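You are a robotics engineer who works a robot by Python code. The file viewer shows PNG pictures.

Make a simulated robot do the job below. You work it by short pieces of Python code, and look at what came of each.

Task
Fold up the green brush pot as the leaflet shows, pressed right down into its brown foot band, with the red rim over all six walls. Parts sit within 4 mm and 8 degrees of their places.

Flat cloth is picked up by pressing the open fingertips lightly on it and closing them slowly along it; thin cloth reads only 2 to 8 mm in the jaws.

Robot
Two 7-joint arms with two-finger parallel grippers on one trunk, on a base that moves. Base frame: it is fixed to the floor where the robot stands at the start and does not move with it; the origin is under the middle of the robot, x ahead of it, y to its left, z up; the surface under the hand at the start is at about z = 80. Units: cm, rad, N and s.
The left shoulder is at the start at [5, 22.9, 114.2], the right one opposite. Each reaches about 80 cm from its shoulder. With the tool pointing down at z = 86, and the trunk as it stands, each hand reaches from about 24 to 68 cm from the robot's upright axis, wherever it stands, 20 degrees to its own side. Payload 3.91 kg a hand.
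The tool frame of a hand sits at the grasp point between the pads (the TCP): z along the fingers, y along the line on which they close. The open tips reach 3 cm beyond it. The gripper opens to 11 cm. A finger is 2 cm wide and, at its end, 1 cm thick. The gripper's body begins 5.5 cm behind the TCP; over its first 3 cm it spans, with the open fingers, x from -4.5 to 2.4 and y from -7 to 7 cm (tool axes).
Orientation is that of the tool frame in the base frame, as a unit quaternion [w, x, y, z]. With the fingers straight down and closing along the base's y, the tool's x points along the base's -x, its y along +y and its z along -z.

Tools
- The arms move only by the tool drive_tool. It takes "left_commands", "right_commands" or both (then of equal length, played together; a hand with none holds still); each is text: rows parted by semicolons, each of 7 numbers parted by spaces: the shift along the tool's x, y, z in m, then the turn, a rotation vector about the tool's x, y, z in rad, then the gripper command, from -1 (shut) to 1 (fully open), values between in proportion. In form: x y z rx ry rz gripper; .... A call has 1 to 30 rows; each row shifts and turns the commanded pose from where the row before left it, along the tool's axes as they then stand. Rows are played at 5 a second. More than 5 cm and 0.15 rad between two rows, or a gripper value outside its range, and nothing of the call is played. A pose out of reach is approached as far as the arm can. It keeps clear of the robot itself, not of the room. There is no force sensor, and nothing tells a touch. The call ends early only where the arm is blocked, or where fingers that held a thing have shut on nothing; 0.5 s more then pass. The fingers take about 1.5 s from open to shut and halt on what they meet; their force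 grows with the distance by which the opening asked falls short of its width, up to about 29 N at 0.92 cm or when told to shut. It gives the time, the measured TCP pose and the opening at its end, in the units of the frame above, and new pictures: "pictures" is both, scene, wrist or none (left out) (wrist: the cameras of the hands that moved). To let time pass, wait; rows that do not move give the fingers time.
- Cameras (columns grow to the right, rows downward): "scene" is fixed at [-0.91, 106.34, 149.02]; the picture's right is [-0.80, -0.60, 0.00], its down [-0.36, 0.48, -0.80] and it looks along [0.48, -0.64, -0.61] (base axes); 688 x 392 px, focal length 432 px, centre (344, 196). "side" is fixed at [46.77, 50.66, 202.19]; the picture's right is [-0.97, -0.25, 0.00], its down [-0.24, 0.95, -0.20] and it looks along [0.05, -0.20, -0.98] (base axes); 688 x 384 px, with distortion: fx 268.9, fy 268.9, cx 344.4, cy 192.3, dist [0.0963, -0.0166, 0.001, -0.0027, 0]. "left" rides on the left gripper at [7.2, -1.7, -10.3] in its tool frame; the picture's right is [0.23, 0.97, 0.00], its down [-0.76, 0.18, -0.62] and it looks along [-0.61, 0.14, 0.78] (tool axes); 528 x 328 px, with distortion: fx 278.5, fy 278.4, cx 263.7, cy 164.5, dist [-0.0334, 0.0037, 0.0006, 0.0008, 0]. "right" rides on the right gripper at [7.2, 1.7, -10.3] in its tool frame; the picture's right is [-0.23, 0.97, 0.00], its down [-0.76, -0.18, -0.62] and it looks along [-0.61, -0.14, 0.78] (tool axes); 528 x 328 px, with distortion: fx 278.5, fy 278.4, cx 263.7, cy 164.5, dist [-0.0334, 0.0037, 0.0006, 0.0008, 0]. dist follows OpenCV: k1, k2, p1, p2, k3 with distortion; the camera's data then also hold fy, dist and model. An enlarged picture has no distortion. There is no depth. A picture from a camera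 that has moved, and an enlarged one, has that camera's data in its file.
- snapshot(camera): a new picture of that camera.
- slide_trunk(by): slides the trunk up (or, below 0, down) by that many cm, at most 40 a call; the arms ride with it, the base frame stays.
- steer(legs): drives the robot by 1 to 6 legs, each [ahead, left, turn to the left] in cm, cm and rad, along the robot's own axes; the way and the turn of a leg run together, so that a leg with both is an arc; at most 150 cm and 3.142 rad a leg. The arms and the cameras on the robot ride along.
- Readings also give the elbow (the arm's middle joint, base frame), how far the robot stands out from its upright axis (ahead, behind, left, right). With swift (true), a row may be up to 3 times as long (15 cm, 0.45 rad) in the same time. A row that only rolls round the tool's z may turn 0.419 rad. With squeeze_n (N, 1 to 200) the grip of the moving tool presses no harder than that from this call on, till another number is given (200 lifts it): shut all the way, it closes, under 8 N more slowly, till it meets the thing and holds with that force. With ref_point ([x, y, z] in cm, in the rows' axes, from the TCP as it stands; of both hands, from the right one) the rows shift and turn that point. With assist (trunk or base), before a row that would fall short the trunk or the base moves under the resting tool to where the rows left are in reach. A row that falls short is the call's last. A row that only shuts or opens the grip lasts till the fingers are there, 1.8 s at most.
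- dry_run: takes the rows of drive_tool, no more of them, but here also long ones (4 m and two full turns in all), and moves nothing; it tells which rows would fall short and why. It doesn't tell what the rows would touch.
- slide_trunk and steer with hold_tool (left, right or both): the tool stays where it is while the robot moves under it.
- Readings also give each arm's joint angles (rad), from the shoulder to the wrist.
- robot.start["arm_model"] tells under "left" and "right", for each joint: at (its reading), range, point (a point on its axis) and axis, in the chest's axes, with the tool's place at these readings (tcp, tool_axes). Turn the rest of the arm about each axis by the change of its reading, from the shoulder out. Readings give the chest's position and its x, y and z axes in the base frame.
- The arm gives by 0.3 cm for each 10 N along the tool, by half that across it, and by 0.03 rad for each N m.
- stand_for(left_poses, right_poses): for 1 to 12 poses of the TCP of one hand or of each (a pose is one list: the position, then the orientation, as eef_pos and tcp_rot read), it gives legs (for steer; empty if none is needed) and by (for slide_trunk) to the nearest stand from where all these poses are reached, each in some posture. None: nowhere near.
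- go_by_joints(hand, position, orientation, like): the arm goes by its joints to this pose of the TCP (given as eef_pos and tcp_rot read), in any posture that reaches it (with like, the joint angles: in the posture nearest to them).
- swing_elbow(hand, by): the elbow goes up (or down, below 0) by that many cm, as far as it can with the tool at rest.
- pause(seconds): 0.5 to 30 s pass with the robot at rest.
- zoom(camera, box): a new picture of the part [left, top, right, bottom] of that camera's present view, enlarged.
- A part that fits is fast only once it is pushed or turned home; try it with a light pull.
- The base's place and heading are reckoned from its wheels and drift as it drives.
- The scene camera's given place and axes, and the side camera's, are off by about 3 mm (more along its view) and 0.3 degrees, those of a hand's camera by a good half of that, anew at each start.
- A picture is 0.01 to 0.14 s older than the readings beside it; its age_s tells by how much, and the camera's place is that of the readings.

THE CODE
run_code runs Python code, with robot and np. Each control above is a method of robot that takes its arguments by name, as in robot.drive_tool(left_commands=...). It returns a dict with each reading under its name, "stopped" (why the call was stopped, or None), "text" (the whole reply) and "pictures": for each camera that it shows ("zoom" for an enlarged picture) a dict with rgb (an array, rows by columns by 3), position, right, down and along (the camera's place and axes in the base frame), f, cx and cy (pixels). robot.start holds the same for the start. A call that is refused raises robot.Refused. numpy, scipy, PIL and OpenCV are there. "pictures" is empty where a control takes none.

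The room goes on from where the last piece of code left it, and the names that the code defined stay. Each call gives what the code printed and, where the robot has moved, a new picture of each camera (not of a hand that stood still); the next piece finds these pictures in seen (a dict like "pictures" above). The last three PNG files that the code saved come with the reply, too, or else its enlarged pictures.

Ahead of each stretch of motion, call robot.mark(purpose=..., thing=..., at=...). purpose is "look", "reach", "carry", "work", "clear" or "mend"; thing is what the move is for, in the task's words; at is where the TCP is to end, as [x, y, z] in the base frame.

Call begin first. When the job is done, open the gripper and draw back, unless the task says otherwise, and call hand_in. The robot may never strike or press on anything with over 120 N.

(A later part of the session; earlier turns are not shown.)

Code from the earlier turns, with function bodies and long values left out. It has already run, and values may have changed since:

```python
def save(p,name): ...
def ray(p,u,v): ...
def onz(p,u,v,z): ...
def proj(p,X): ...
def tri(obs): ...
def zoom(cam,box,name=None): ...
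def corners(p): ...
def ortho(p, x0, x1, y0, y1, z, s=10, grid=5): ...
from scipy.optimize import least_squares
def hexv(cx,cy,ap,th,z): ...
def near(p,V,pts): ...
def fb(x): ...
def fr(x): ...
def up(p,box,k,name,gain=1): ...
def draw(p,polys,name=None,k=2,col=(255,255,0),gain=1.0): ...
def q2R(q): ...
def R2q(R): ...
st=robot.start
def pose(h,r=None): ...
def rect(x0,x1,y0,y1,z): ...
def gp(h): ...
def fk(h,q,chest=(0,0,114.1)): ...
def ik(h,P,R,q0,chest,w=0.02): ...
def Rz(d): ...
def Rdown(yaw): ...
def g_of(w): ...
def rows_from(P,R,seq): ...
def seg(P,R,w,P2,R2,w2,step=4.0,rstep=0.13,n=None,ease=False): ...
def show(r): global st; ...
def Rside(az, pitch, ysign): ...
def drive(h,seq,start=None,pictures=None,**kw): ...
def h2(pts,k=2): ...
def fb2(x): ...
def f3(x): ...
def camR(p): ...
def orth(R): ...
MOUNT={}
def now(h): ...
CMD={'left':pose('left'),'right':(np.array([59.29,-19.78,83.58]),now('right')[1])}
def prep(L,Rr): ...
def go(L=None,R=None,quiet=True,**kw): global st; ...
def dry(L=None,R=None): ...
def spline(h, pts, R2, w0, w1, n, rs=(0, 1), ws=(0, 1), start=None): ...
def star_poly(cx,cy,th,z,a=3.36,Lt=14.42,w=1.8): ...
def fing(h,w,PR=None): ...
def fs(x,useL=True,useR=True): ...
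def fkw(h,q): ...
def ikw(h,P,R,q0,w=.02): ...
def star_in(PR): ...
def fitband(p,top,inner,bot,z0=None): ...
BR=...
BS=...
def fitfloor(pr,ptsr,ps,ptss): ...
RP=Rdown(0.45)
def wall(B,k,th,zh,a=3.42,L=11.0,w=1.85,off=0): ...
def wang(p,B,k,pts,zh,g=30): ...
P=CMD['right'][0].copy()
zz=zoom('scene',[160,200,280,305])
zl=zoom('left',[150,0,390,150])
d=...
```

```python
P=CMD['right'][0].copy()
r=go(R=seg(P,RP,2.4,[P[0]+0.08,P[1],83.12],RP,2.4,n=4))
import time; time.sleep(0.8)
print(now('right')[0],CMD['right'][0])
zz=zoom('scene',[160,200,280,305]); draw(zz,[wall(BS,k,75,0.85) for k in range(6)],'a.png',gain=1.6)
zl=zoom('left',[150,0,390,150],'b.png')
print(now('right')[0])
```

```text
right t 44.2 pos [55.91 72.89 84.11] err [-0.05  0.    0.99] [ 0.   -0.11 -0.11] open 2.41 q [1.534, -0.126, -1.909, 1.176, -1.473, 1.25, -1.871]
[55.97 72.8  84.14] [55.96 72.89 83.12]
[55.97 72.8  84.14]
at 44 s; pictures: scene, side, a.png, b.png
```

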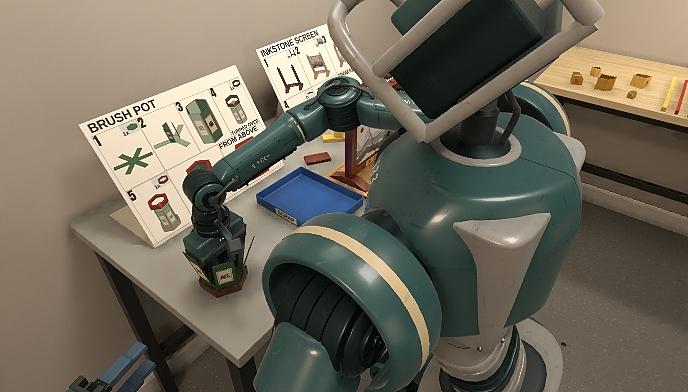

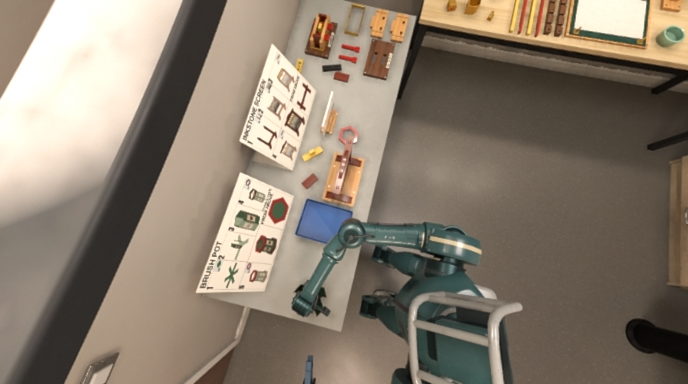

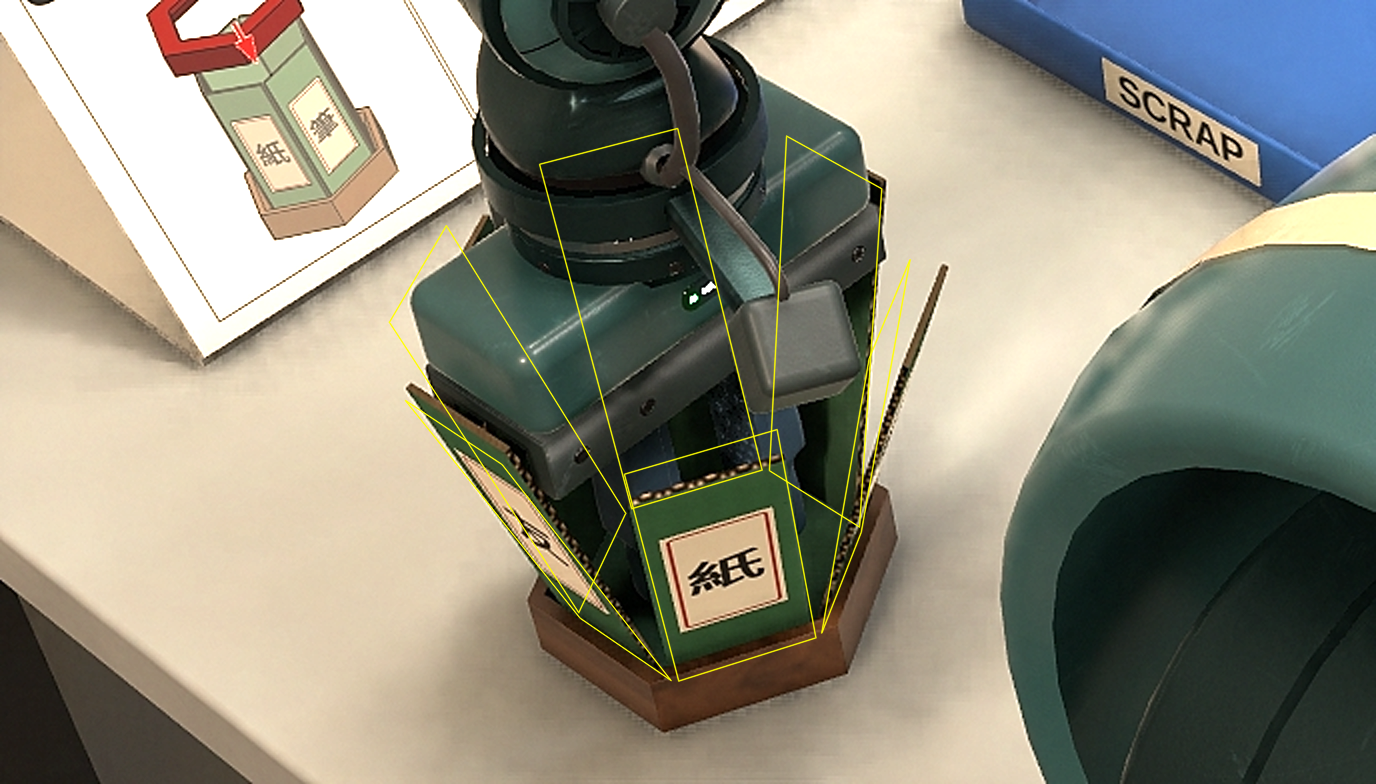

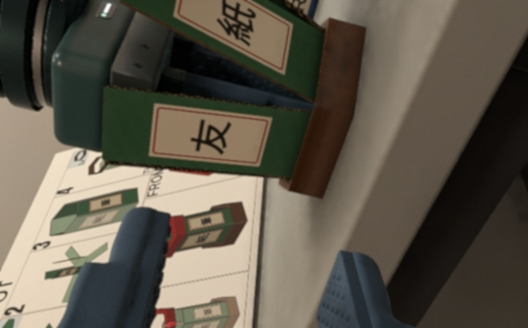

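```python
d={0:[(486,217)],1:[(412,383),(514,451)],2:[(630,497),(782,453)],3:[(943,264),(903,366)],4:[(884,178)]}
print({k:wang(zz,BS,k,h2(v),1.12,75) for k,v in d.items()})
zd=zoom('side',[285,278,335,322]); draw(zd,[],'a.png',gain=1.8)
zr=zoom('right',[120,0,400,200]); draw(zr,[],'b.png',gain=2.2)
zl=zoom('left',[150,0,390,150]); _=draw(zl,[wall(BR,k,75,1.12) for k in (1,2)]+fing('right',2.4),'c.png',gain=1.6)
```

```text
{0: (np.float64(81.4), np.float64(0.09)), 1: (np.float64(76.7), np.float64(0.13)), 2: (np.float64(70.4), np.float64(0.06)), 3: (np.float64(70.0), np.float64(0.12)), 4: (np.float64(74.2), np.float64(0.02))}
at 44 s; pictures: a.png, b.png, c.png
```

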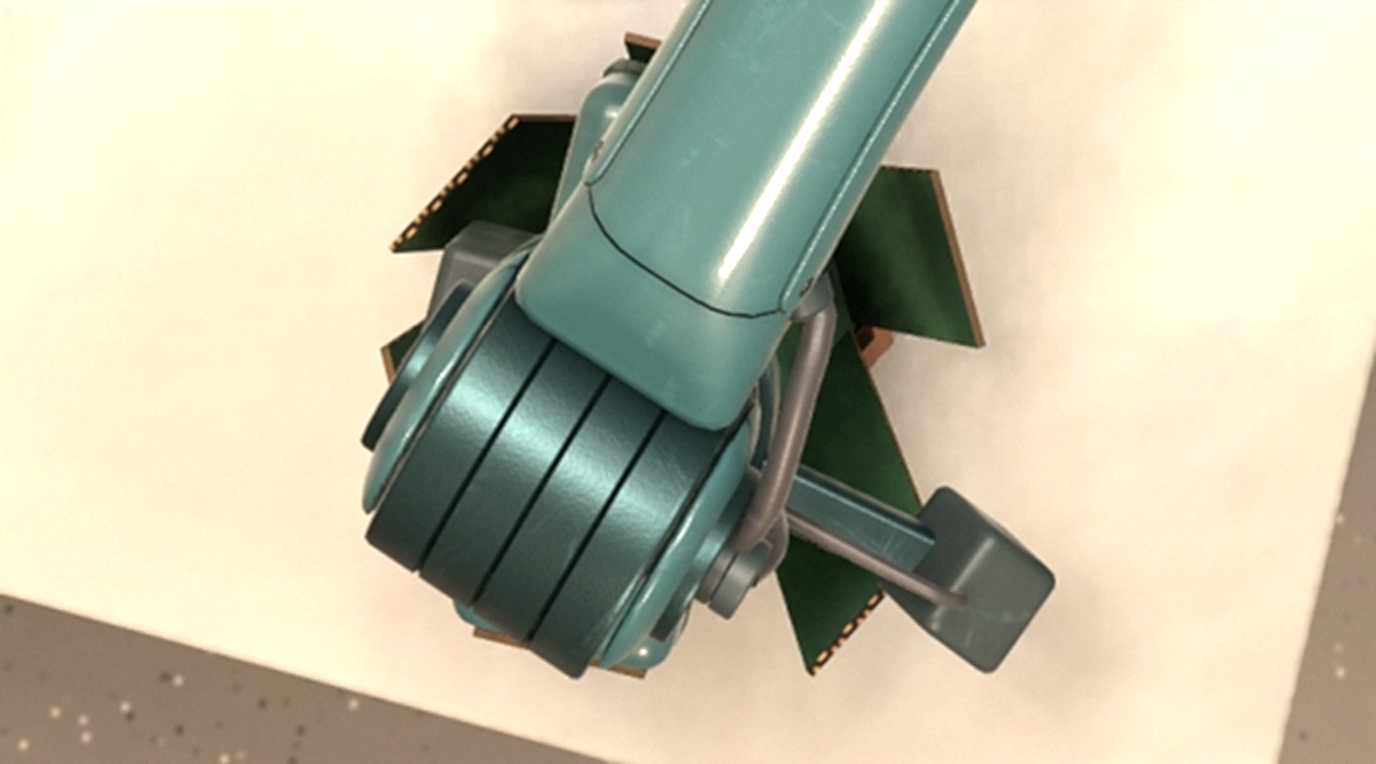

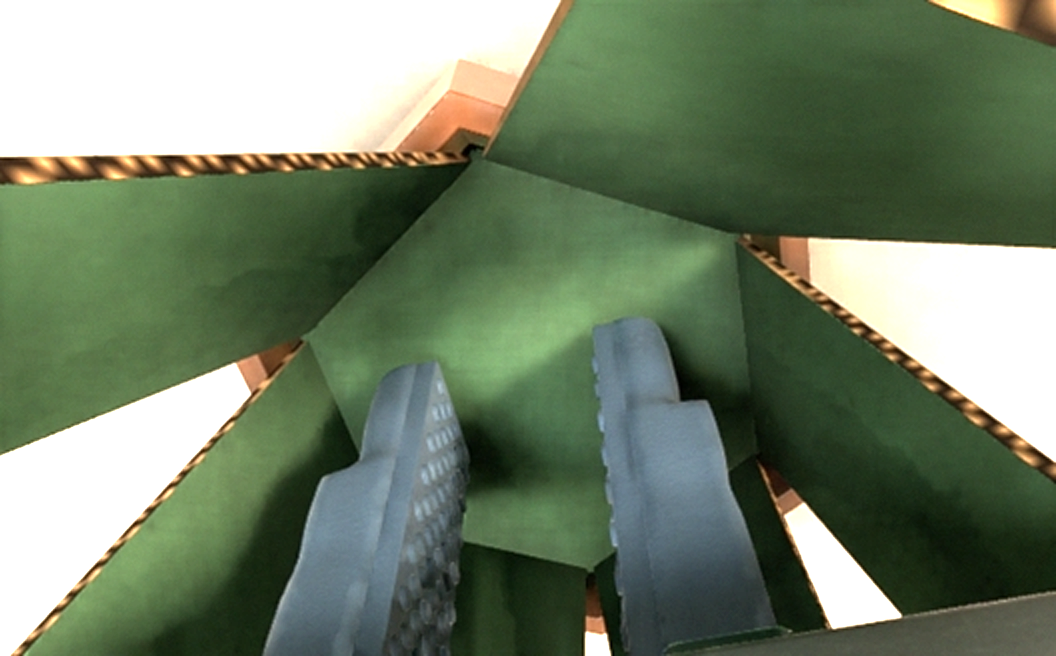

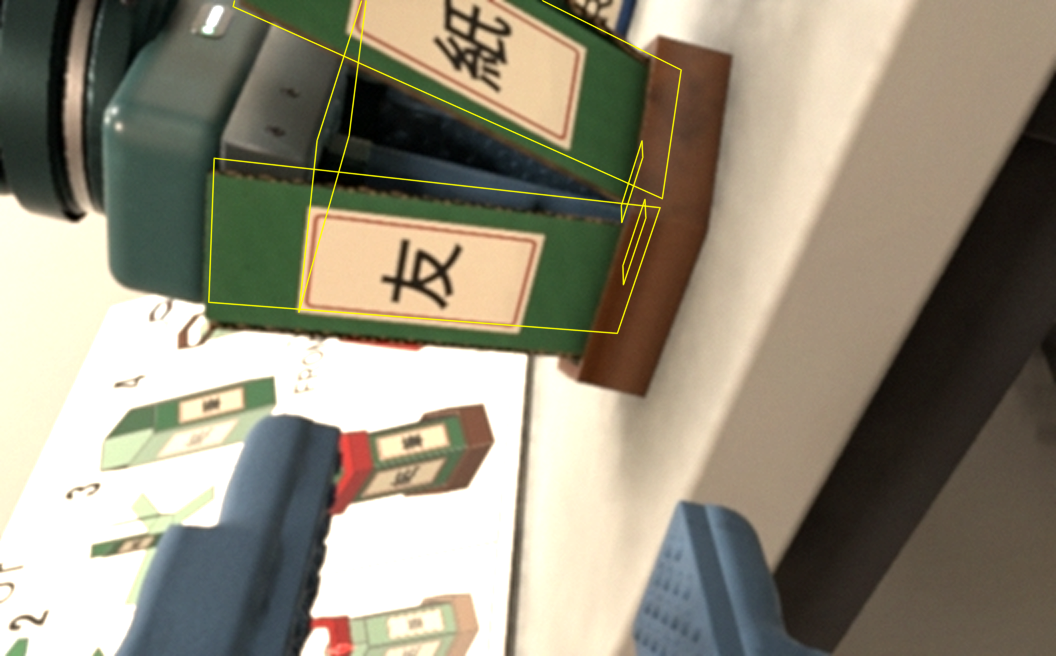

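```python
P=CMD['right'][0].copy(); x0,y0=55.9,72.87
robot.mark(purpose='reach',thing='two opposite walls of the green brush pot',at=[x0,y0,96.8])
seq=[(np.array([x0,y0,z]),RP,w) for z,w in ((83.6,2.4),(84.3,2.4),(85.3,2.4),(86.8,2.4),(89,2.4),(91.6,2.4),(94,4),(95.8,6.5),(96.8,9))]
r=go(R=seq)
time.sleep(0.5)
zz=zoom('scene',[160,200,280,305]); draw(zz,[],'a.png',gain=1.6)
zr=zoom('right',[80,0,420,210]); draw(zr,[],'b.png',gain=1.8)
zl=zoom('left',[150,0,390,150],'c.png')
```

```text
right t 46.6 pos [55.88 72.98 96.65] err [-0.02  0.11 -0.15] [-0.12  0.34 -0.11] open 8.93 q [1.742, -0.08, -1.751, 1.255, -1.344, 1.445, -1.862]
at 47 s; pictures: scene, right, side, a.png, b.png, c.png
```

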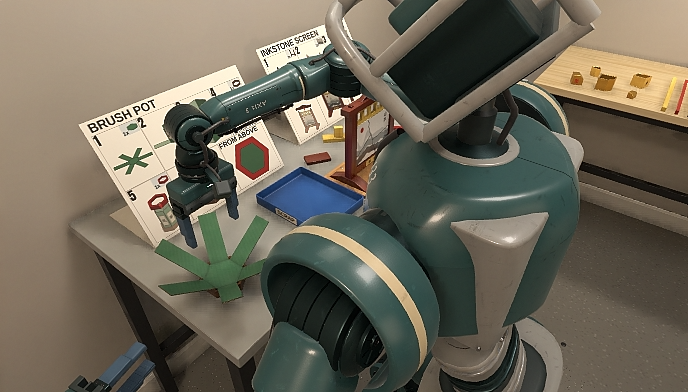

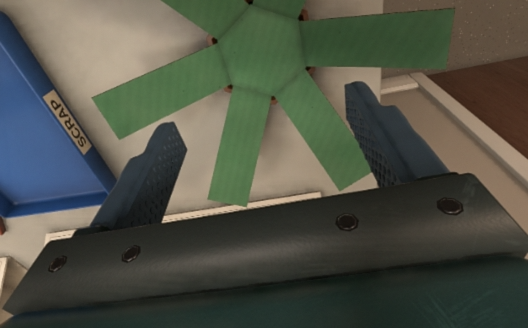

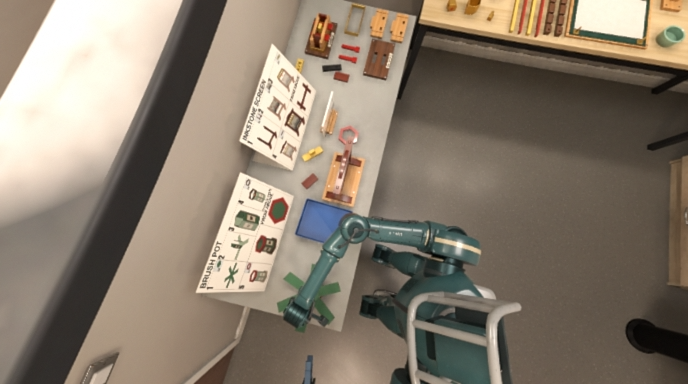

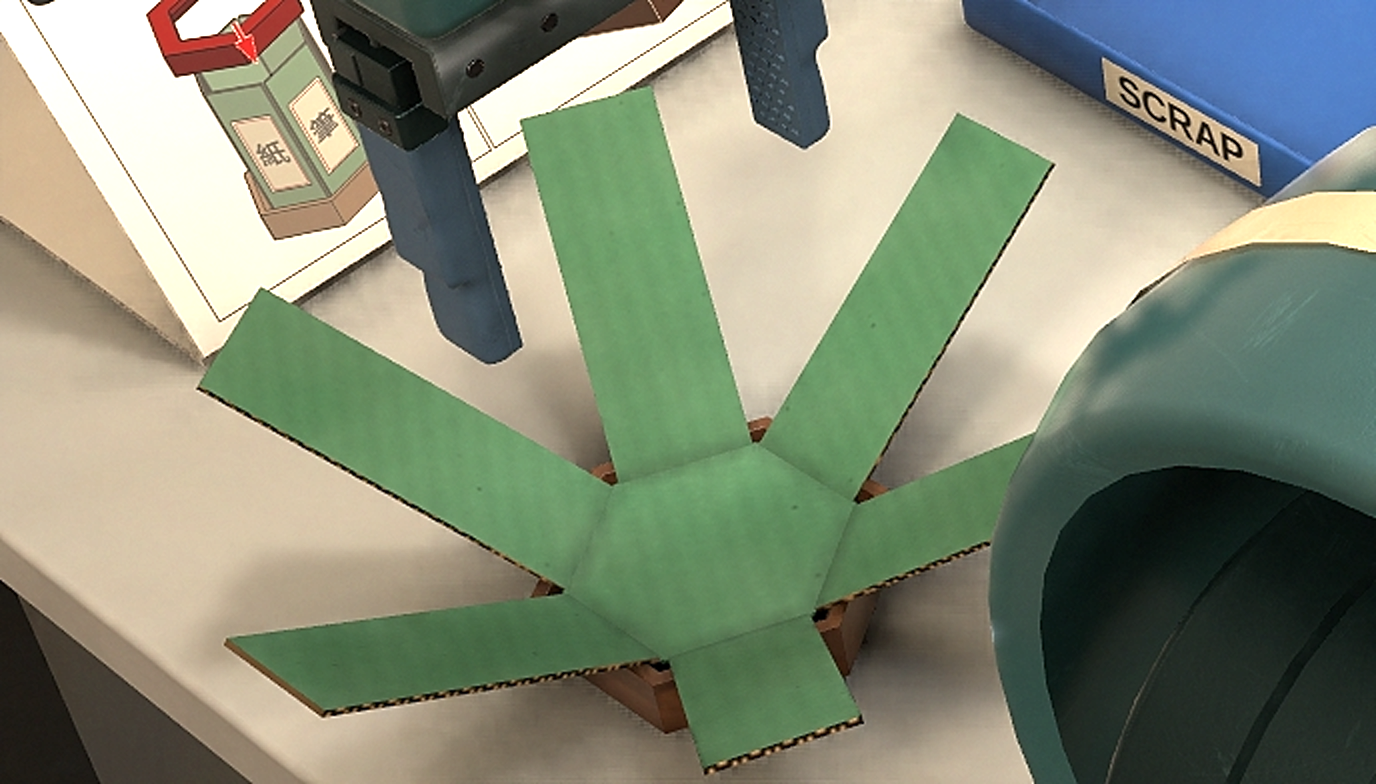

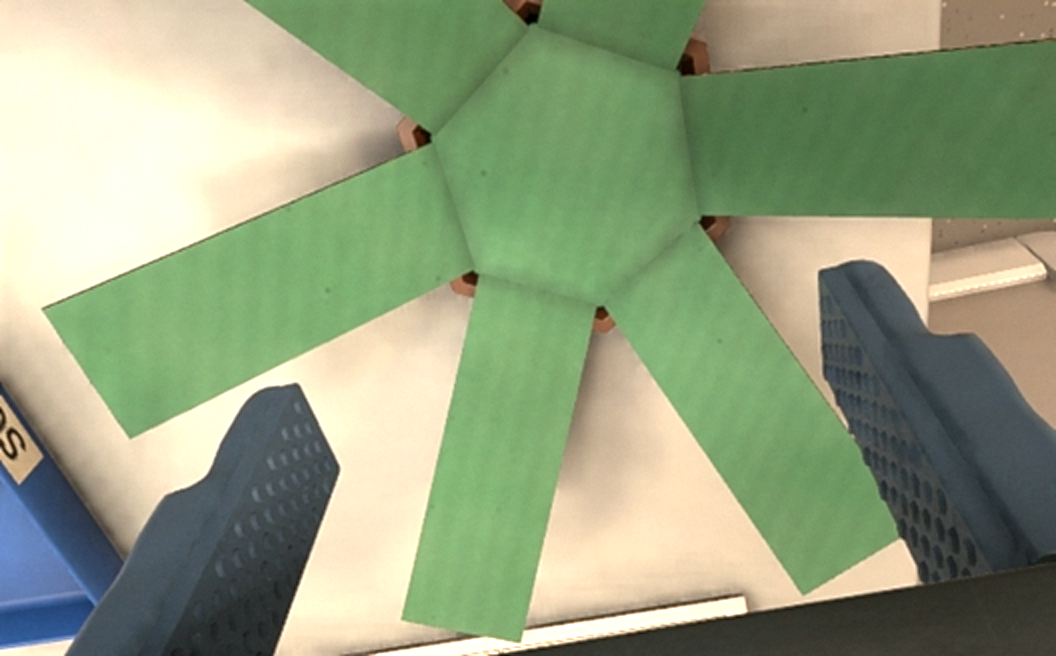

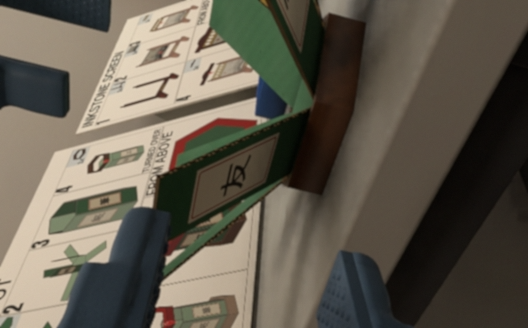

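```python
d={0:[(261,288),(199,386)],1:[(229,639),(325,710)],2:[(706,768),(860,716)],4:[(959,113),(1052,163)],5:[(521,121),(653,87)]}
s=least_squares(lambda x: near(zz,hexv(BS[0]+x[0],BS[1]+x[1],x[4],BS[2]+x[3],BS[3]+x[2]),h2([(757,443),(855,502),(814,613),(669,657),(565,593),(615,485)]))+near(zr,hexv(BR[0]+x[0],BR[1]+x[1],x[4],BR[2]+x[3],BR[3]+x[2]),h2([(533,25),(679,73),(700,218),(600,305),(476,273),(433,139)])),[0,0,1.7,0,3.4]); print(s.x,np.abs(s.fun).max())
print({k:wang(zz,BS,k,h2(v),1.75,45) for k,v in d.items()})
zz2=zoom('scene',[160,200,280,305]); print(np.abs(zz2['rgb'].astype(int)-zz['rgb']).mean())
_=draw(zz2,[wall(BS,k,40,1.75) for k in range(6)],'a.png',gain=1.6)
```

```text
[-0.02  0.04  1.9   0.01  3.46] 0.0732978642755866
{0: (np.float64(38.2), np.float64(0.08)), 1: (np.float64(36.2), np.float64(0.04)), 2: (np.float64(32.9), np.float64(0.06)), 4: (np.float64(36.0), np.float64(0.05)), 5: (np.float64(38.8), np.float64(0.17))}
0.8157283262142067
at 47 s; pictures: a.png
```

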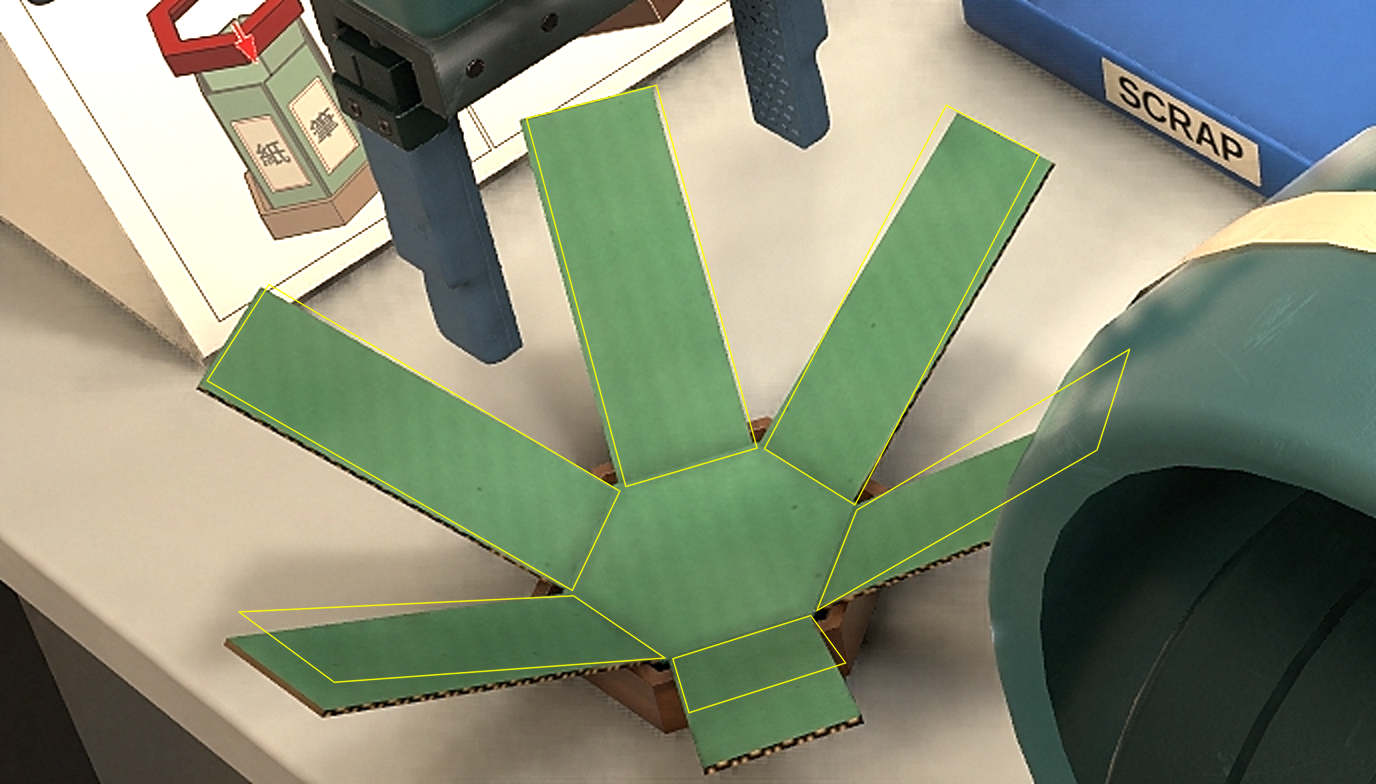

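```python
def Rflat(az,pitch):
    a,p=np.radians([az,pitch]); z=np.array([np.cos(a)*np.cos(p),np.sin(a)*np.cos(p),-np.sin(p)])
    x=np.array([np.cos(a)*np.sin(p),np.sin(a)*np.sin(p),np.cos(p)])
    return np.stack([x,np.cross(z,x),z],1)
RF=Rflat(-89,12); RQ=Rdown(91)
cx,cy=55.86,72.9
Lpre=np.array([55.45,92.5,88.2]); Lg=np.array([55.84,74.0,84.7])
Ls=spline('left',[Lpre],RF,4,11,13)
Rs=spline('right',[[cx,cy,85.3]],RQ,9,2.4,13,rs=(0,.9),ws=(0,.5))
dry(Ls+seg(Lpre,RF,11,Lg,RF,11),Rs+seg([cx,cy,85.3],RQ,2.4,[cx,cy,84.1],RQ,2.4))
q=np.array(st['left_joint angles'])
for P in (Lpre,Lg):
    q,e=ikw('left',P,RF,q); print(q,e,fkw('left',q)[2][3:])
q,e=ikw('right',[cx,cy,84.1],RQ,st['right_joint angles']); print(q,e)
# underside of the gripper body, seen from the left camera / scene camera
zg=zoom('scene',[160,165,250,255]); _=draw(zg,[],'a.png',gain=2.4)
```

```text
right hand would fall short: row 9, 10, 11, 12 (row 9: joint 7 at its end (1 is at the shoulder); short by 0.5 cm and 0.052 rad; another posture of the arm reaches the last pose; with assist the robot looks for a place from which the rows are in reach)
[ 0.38  0.92 -0.42  1.3   2.35 -1.48  1.47] 4.5834287395953913e-05 [[ 25.41 110.79  96.73]
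 [ 34.88 112.02  94.52]
 [ 55.12 111.08  92.15]
 [ 55.22 105.7   91.01]]
[ 0.41  0.65 -0.61  1.5   2.11 -1.11  1.63] 1.924489997853538e-05 [[ 27.97 104.32  91.39]
 [ 37.15 101.43  89.52]
 [ 55.51  92.58  88.65]
 [ 55.61  87.2   87.51]]
[ 1.71 -0.13 -2.11  1.47 -1.57  1.   -2.99] 5.295875900872481
at 47 s; pictures: scene, side, a.png
```

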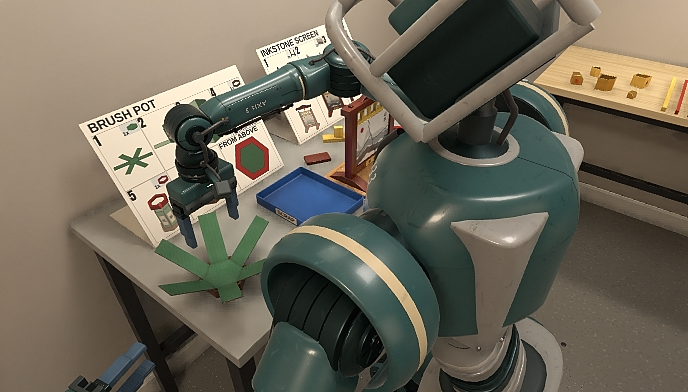

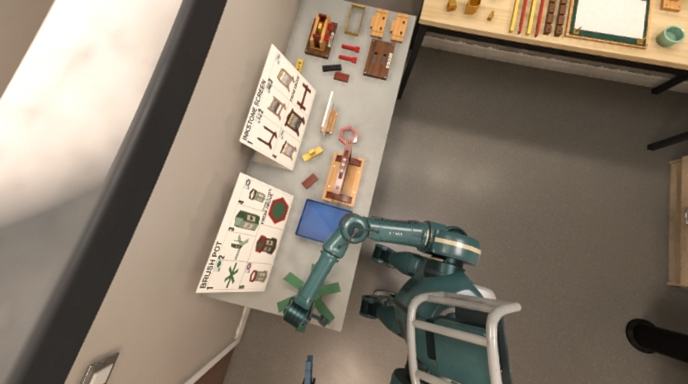

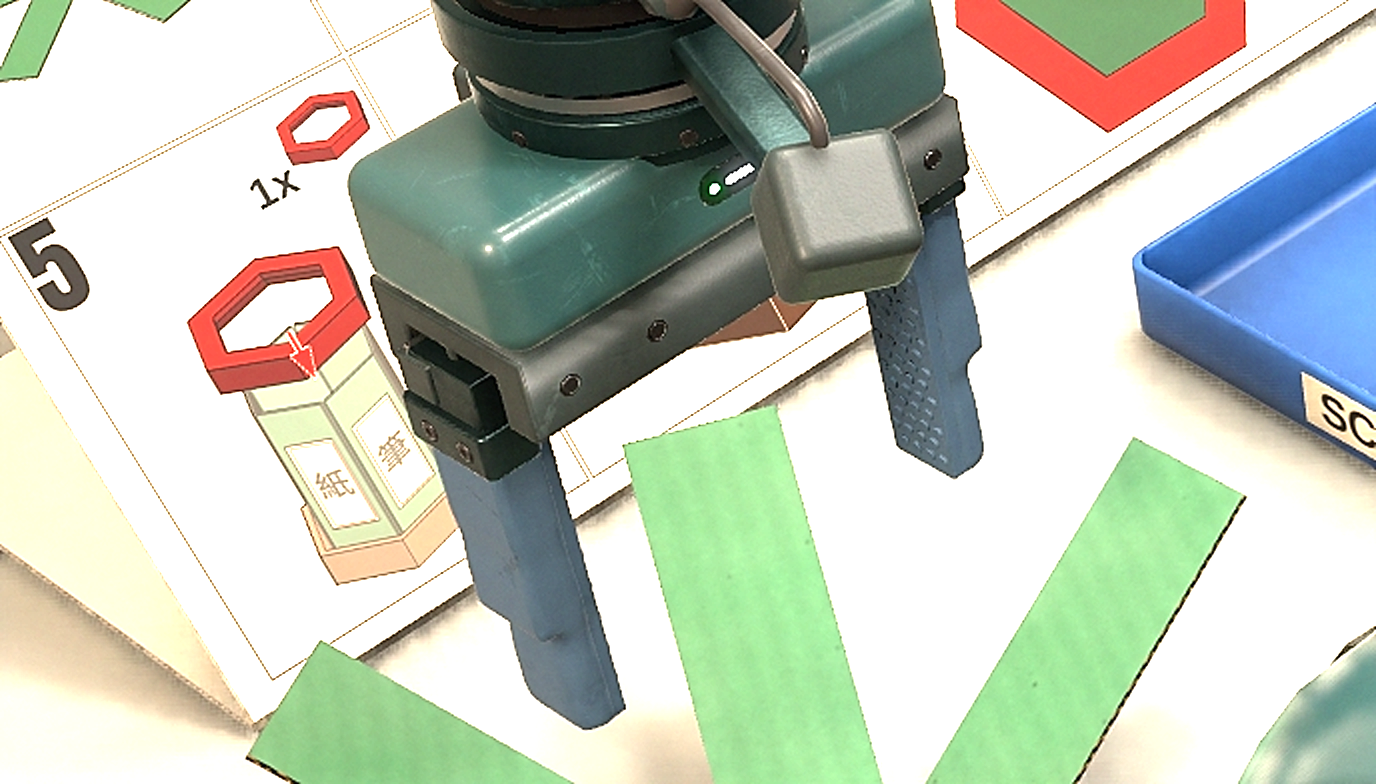

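```python
RQ=Rdown(60.3)
Rs=spline('right',[[cx,cy,85.3]],RQ,9,2.4,13,rs=(0,.85),ws=(0,.5))
press=[(np.array([cx-0.12*t,cy,z]),RQ,2.4) for t,z in zip(np.linspace(0,1,8),(84.9,84.55,84.25,84.0,83.75,83.55,83.4,83.25))]
a,_=prep(Ls+seg(Lpre,RF,11,Lg,RF,11),Rs+press); t=robot.dry_run(**a)['text']; print(t)
# left fingertips against the open walls on the way
W=np.vstack([np.linspace(*wall(BR,k,36,1.9)[1:3],5) for k in range(6)])
print([round(min(np.linalg.norm(W-(p+R@np.array([0,s*w/2,3])),axis=1).min() for s in (-1,1)),1) for p,R,w in Ls])
if 'short' not in t:
    robot.mark(purpose='reach',thing='floor of the green brush pot',at=[cx,cy,85.3])
    r=go(Ls,Rs)
    robot.mark(purpose='work',thing='green brush pot, pressed into the brown foot band',at=[cx,cy,84.1])
    r=go(R=press)
    time.sleep(0.8)
    print(now('right')[0])
    zz=zoom('scene',[160,200,280,305]); draw(zz,[wall(BS,k,75,1.12) for k in range(5)],'a.png',gain=1.6)
    zl=zoom('left',[120,0,420,190]); draw(zl,[wall(BR,k,75,1.12) for k in range(3)]+[hexv(BR[0],BR[1],4.29,BR[2],82)],'b.png',gain=1.4)
```

```text
every row is in reach
[np.float64(9.6), np.float64(9.0), np.float64(8.5), np.float64(7.9), np.float64(7.4), np.float64(6.9), np.float64(6.5), np.float64(6.1), np.float64(5.7), np.float64(5.4), np.float64(5.4), np.float64(5.5), np.float64(5.7)]
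left t 49.5 pos [55.4  92.52 88.15] err [-0.05  0.02 -0.05] [0.29 0.22 0.18] open 11.0 q [0.41, 0.953, -0.501, 1.3, 2.403, -1.454, 1.445]
right t 49.5 pos [55.87 73.03 85.06] err [ 0.01  0.13 -0.24] [-0.31  0.08  0.11] open 2.39 q [1.517, -0.112, -1.845, 1.19, -1.518, 1.306, -2.913]
right t 51.5 pos [55.86 72.96 84.07] err [0.12 0.06 0.82] [ 0.06 -0.1  -0.04] open 2.38 q [1.497, -0.115, -1.855, 1.18, -1.534, 1.288, -2.913]
[55.71 72.95 84.03]
at 52 s; pictures: scene, right, left, side, a.png, b.png
```

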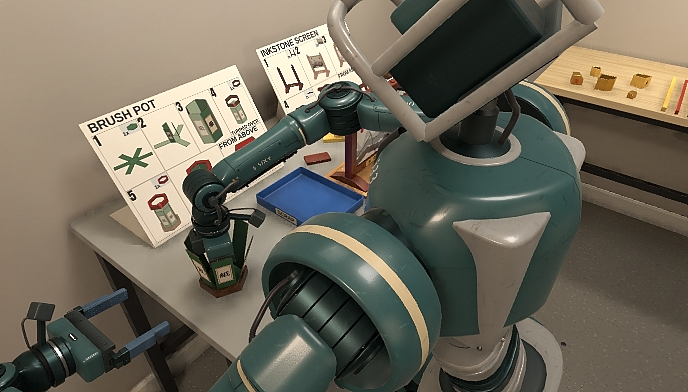

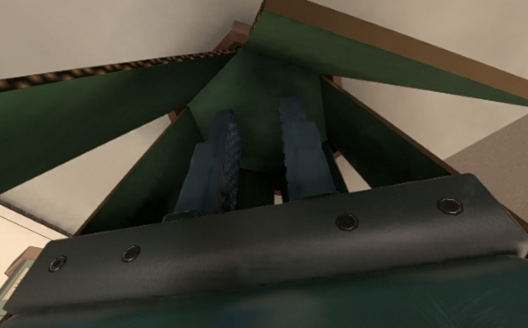

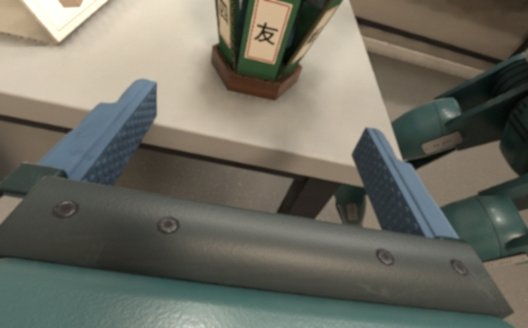

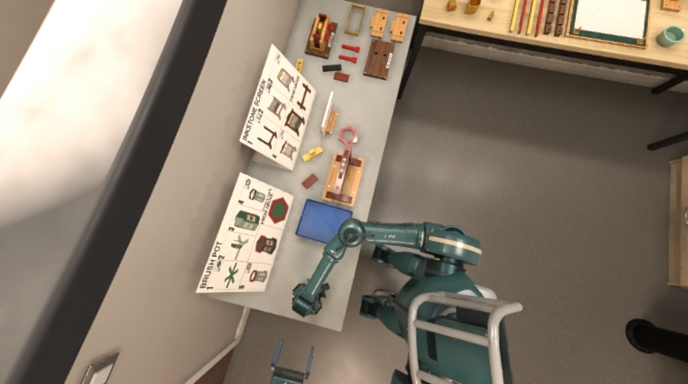

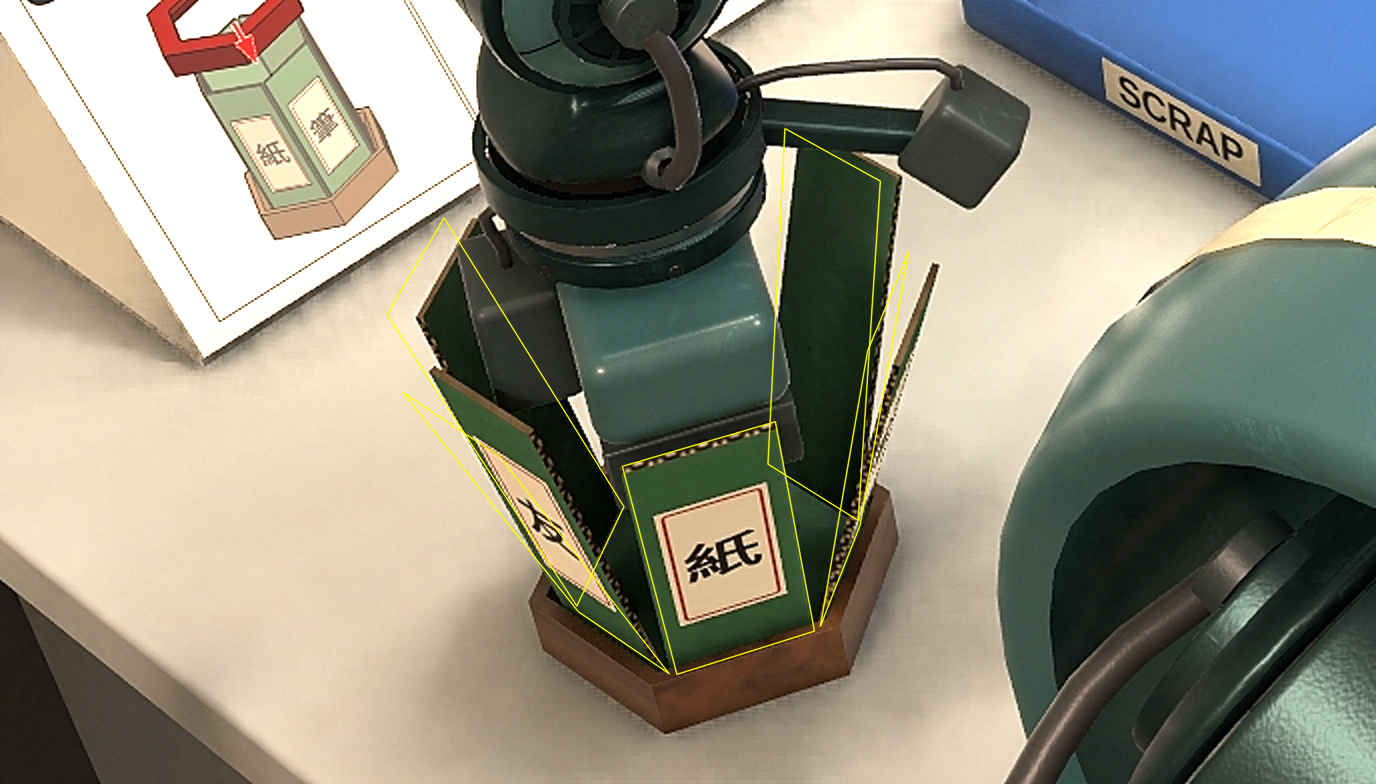

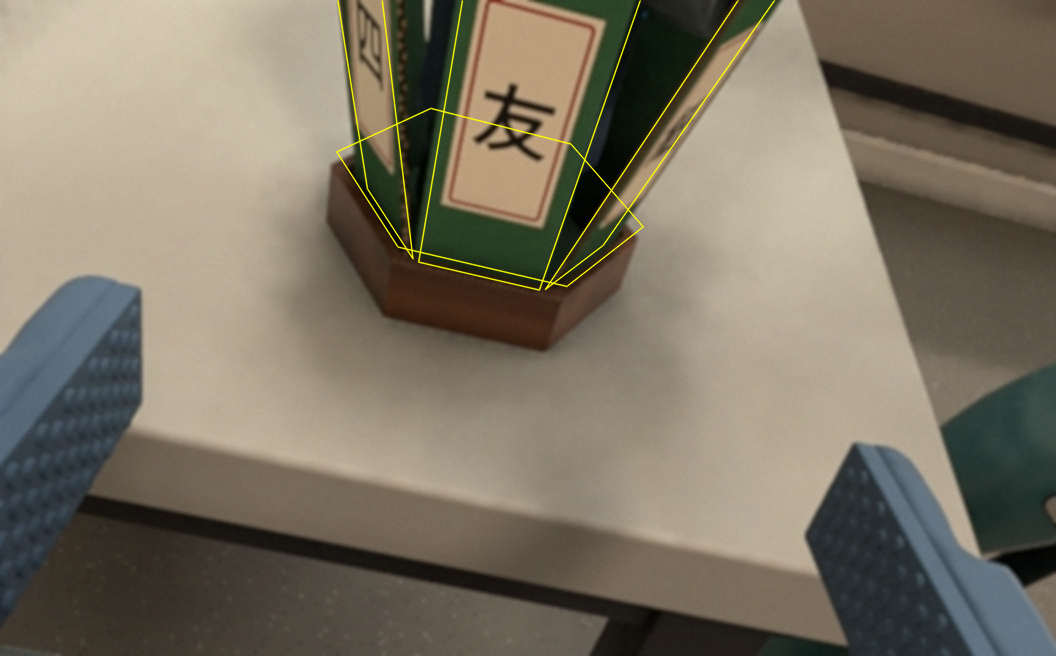

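```python
d={0:[(476,219),(419,317)],1:[(436,368),(534,429)],2:[(624,466),(775,424)],3:[(934,263),(896,364)],4:[(898,178)]}
A={k:wang(zz,BS,k,h2(v),1.05,75) for k,v in d.items()}; print(A)
BL=fitband(zl,[(331,165),(391,260),(558,299),(637,239)],[],[(327,219),(384,315),(546,351),(620,291)])
BL2=fitband(zl,[(331,165),(391,260),(558,299),(637,239)],[],[(327,219),(384,315),(546,351),(620,291)],z0=80)
for k in (0,2,3):
    w=wall(BR,k,A[k][0],1.05,a=3.55)
    print(k,[np.array([np.interp(85.6,e[:,2],e[:,i]) for i in range(2)]) for e in (w[[0,1]],w[[3,2]])])
```

```text
{0: (np.float64(79.8), np.float64(0.11)), 1: (np.float64(80.4), np.float64(0.08)), 2: (np.float64(75.1), np.float64(0.05)), 3: (np.float64(71.2), np.float64(0.09)), 4: (np.float64(71.8), np.float64(0.06))}
[55.95 73.05  0.   79.69] 0.2517681756725924 0.10436608804787763
[55.96 73.5   0.   80.  ] 0.2729502867791685 0.13923600404295566
0 [array([60.58, 73.47]), array([58.7 , 76.66])]
2 [array([52.63, 76.79]), array([50.82, 73.56])]
3 [array([50.54, 71.83]), array([52.43, 68.64])]
at 52 s; pictures: none, as the robot has not moved
```

```python
Lg=np.array([55.8,74.3,84.5])
Ls=spline('left',[Lg-10*RF[:,2],Lg],RF,11,11,10)+[(Lg+[.05,0,0],RF,10.3),(Lg+[.1,0,0],RF,9.8),(Lg+[.12,0,0],RF,9.5)]
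a,_=prep(Ls,None); t=robot.dry_run(**a)['text']; print(t)
if 'short' not in t:
    robot.mark(purpose='reach',thing='walls of the green brush pot',at=[55.9,74.3,84.5])
    r=go(Ls)
    time.sleep(.5)
    print(now('right')[0],now('left')[0])
    zz=zoom('scene',[140,200,280,320]); draw(zz,[wall(BS,k,79,1.05) for k in range(5)],'a.png',gain=1.6)
    zd=zoom('side',[280,275,340,335],'b.png')
```

```text
every row is in reach
left t 55.3 pos [55.83 74.39 84.53] err [-0.09  0.09  0.03] [0.11 0.05 0.21] open 9.79 q [0.443, 0.686, -0.688, 1.491, 2.178, -1.068, 1.59]
[55.74 72.93 84.07] [56.03 74.5  84.48]
at 55 s; pictures: scene, left, side, a.png, b.png
```

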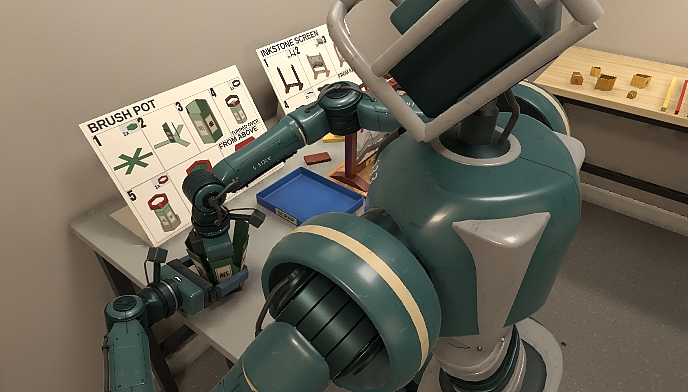

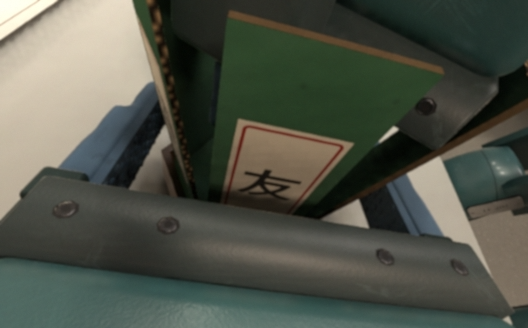

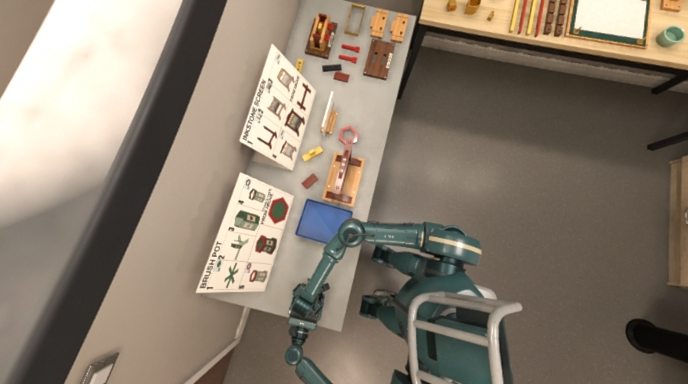

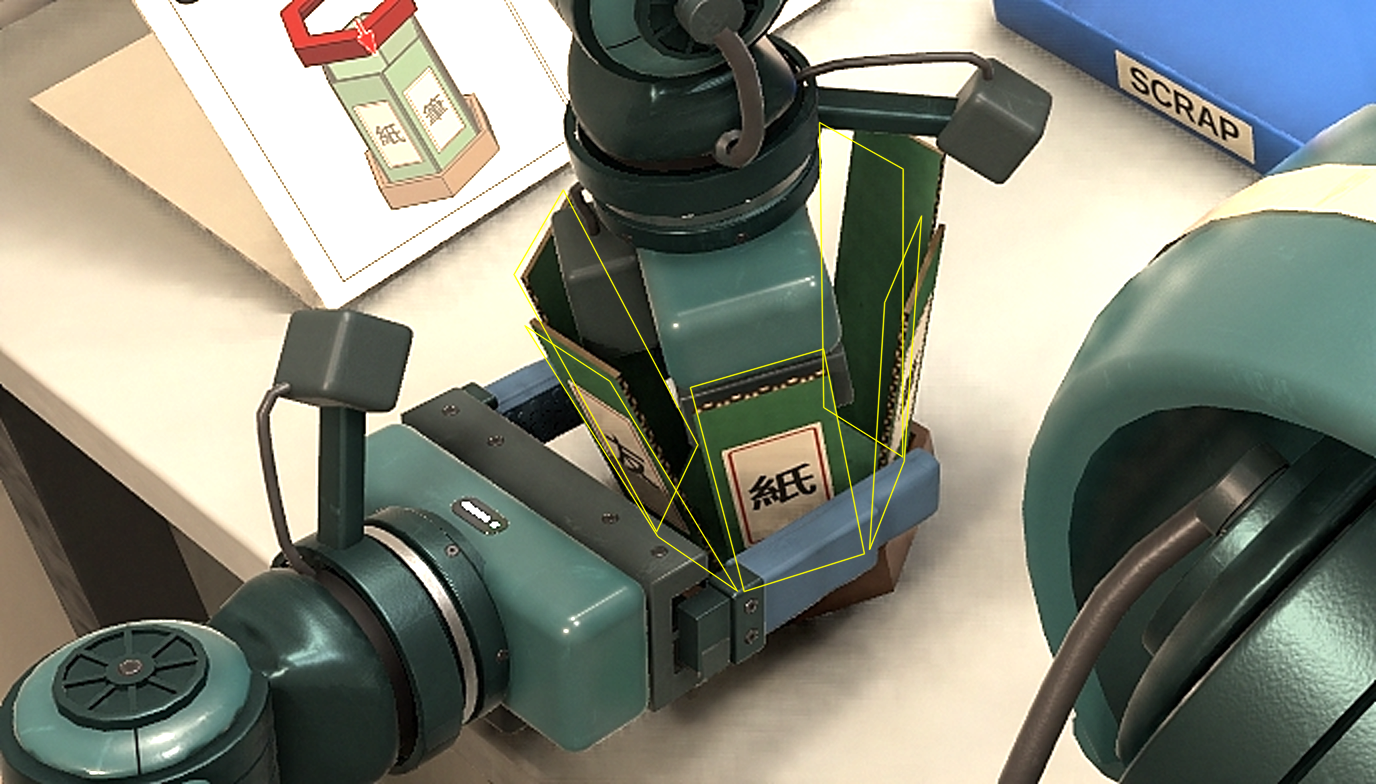

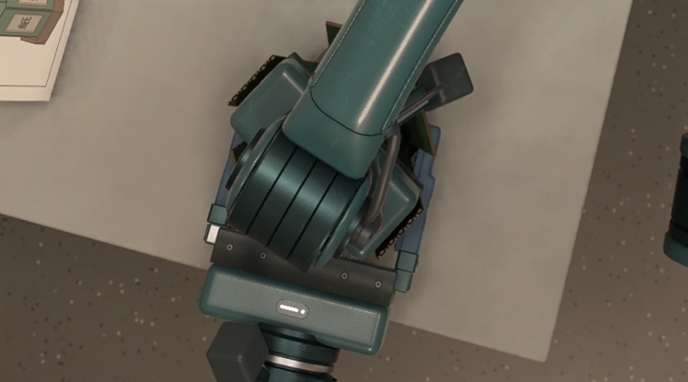

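```python
PLf=CMD['left'][0].copy(); PR=CMD['right'][0].copy()
Ls=[(PLf+[0,0,-.02],RF,9.35),(PLf+[0,0,-.05],RF,9.35)]
Rs=[(np.array([x,72.9,z]),RQ,2.4) for x,z in ((55.74,83.3),(55.74,83.4),(55.74,83.6),(55.75,83.9),(55.77,84.3),(55.8,85),(55.84,86.1),(55.86,87.3),(55.86,88.2))]
robot.mark(purpose='work',thing='walls of the green brush pot, held up',at=[55.86,72.9,88.2])
r=go(Ls,Rs)
time.sleep(.5)
zz=zoom('scene',[140,200,280,320]); draw(zz,[wall(BS,k,79,1.05) for k in range(5)],'a.png',gain=1.6)
zd=zoom('side',[280,275,340,335],'b.png')
zr=zoom('right',[80,0,420,210]); _=draw(zr,[],'c.png',gain=1.8)
```

```text
left t 57.6 pos [55.9  74.19 84.4 ] err [-0.02 -0.11 -0.05] [ 0.06  0.02 -0.08] open 9.35 q [0.442, 0.684, -0.686, 1.491, 2.178, -1.072, 1.585]
right t 57.6 pos [55.9  72.92 88.08] err [ 0.04  0.02 -0.12] [-0.16  0.04  0.06] open 2.39 q [1.567, -0.094, -1.806, 1.227, -1.491, 1.351, -2.899]
at 58 s; pictures: scene, right, left, side, a.png, b.png, c.png
```

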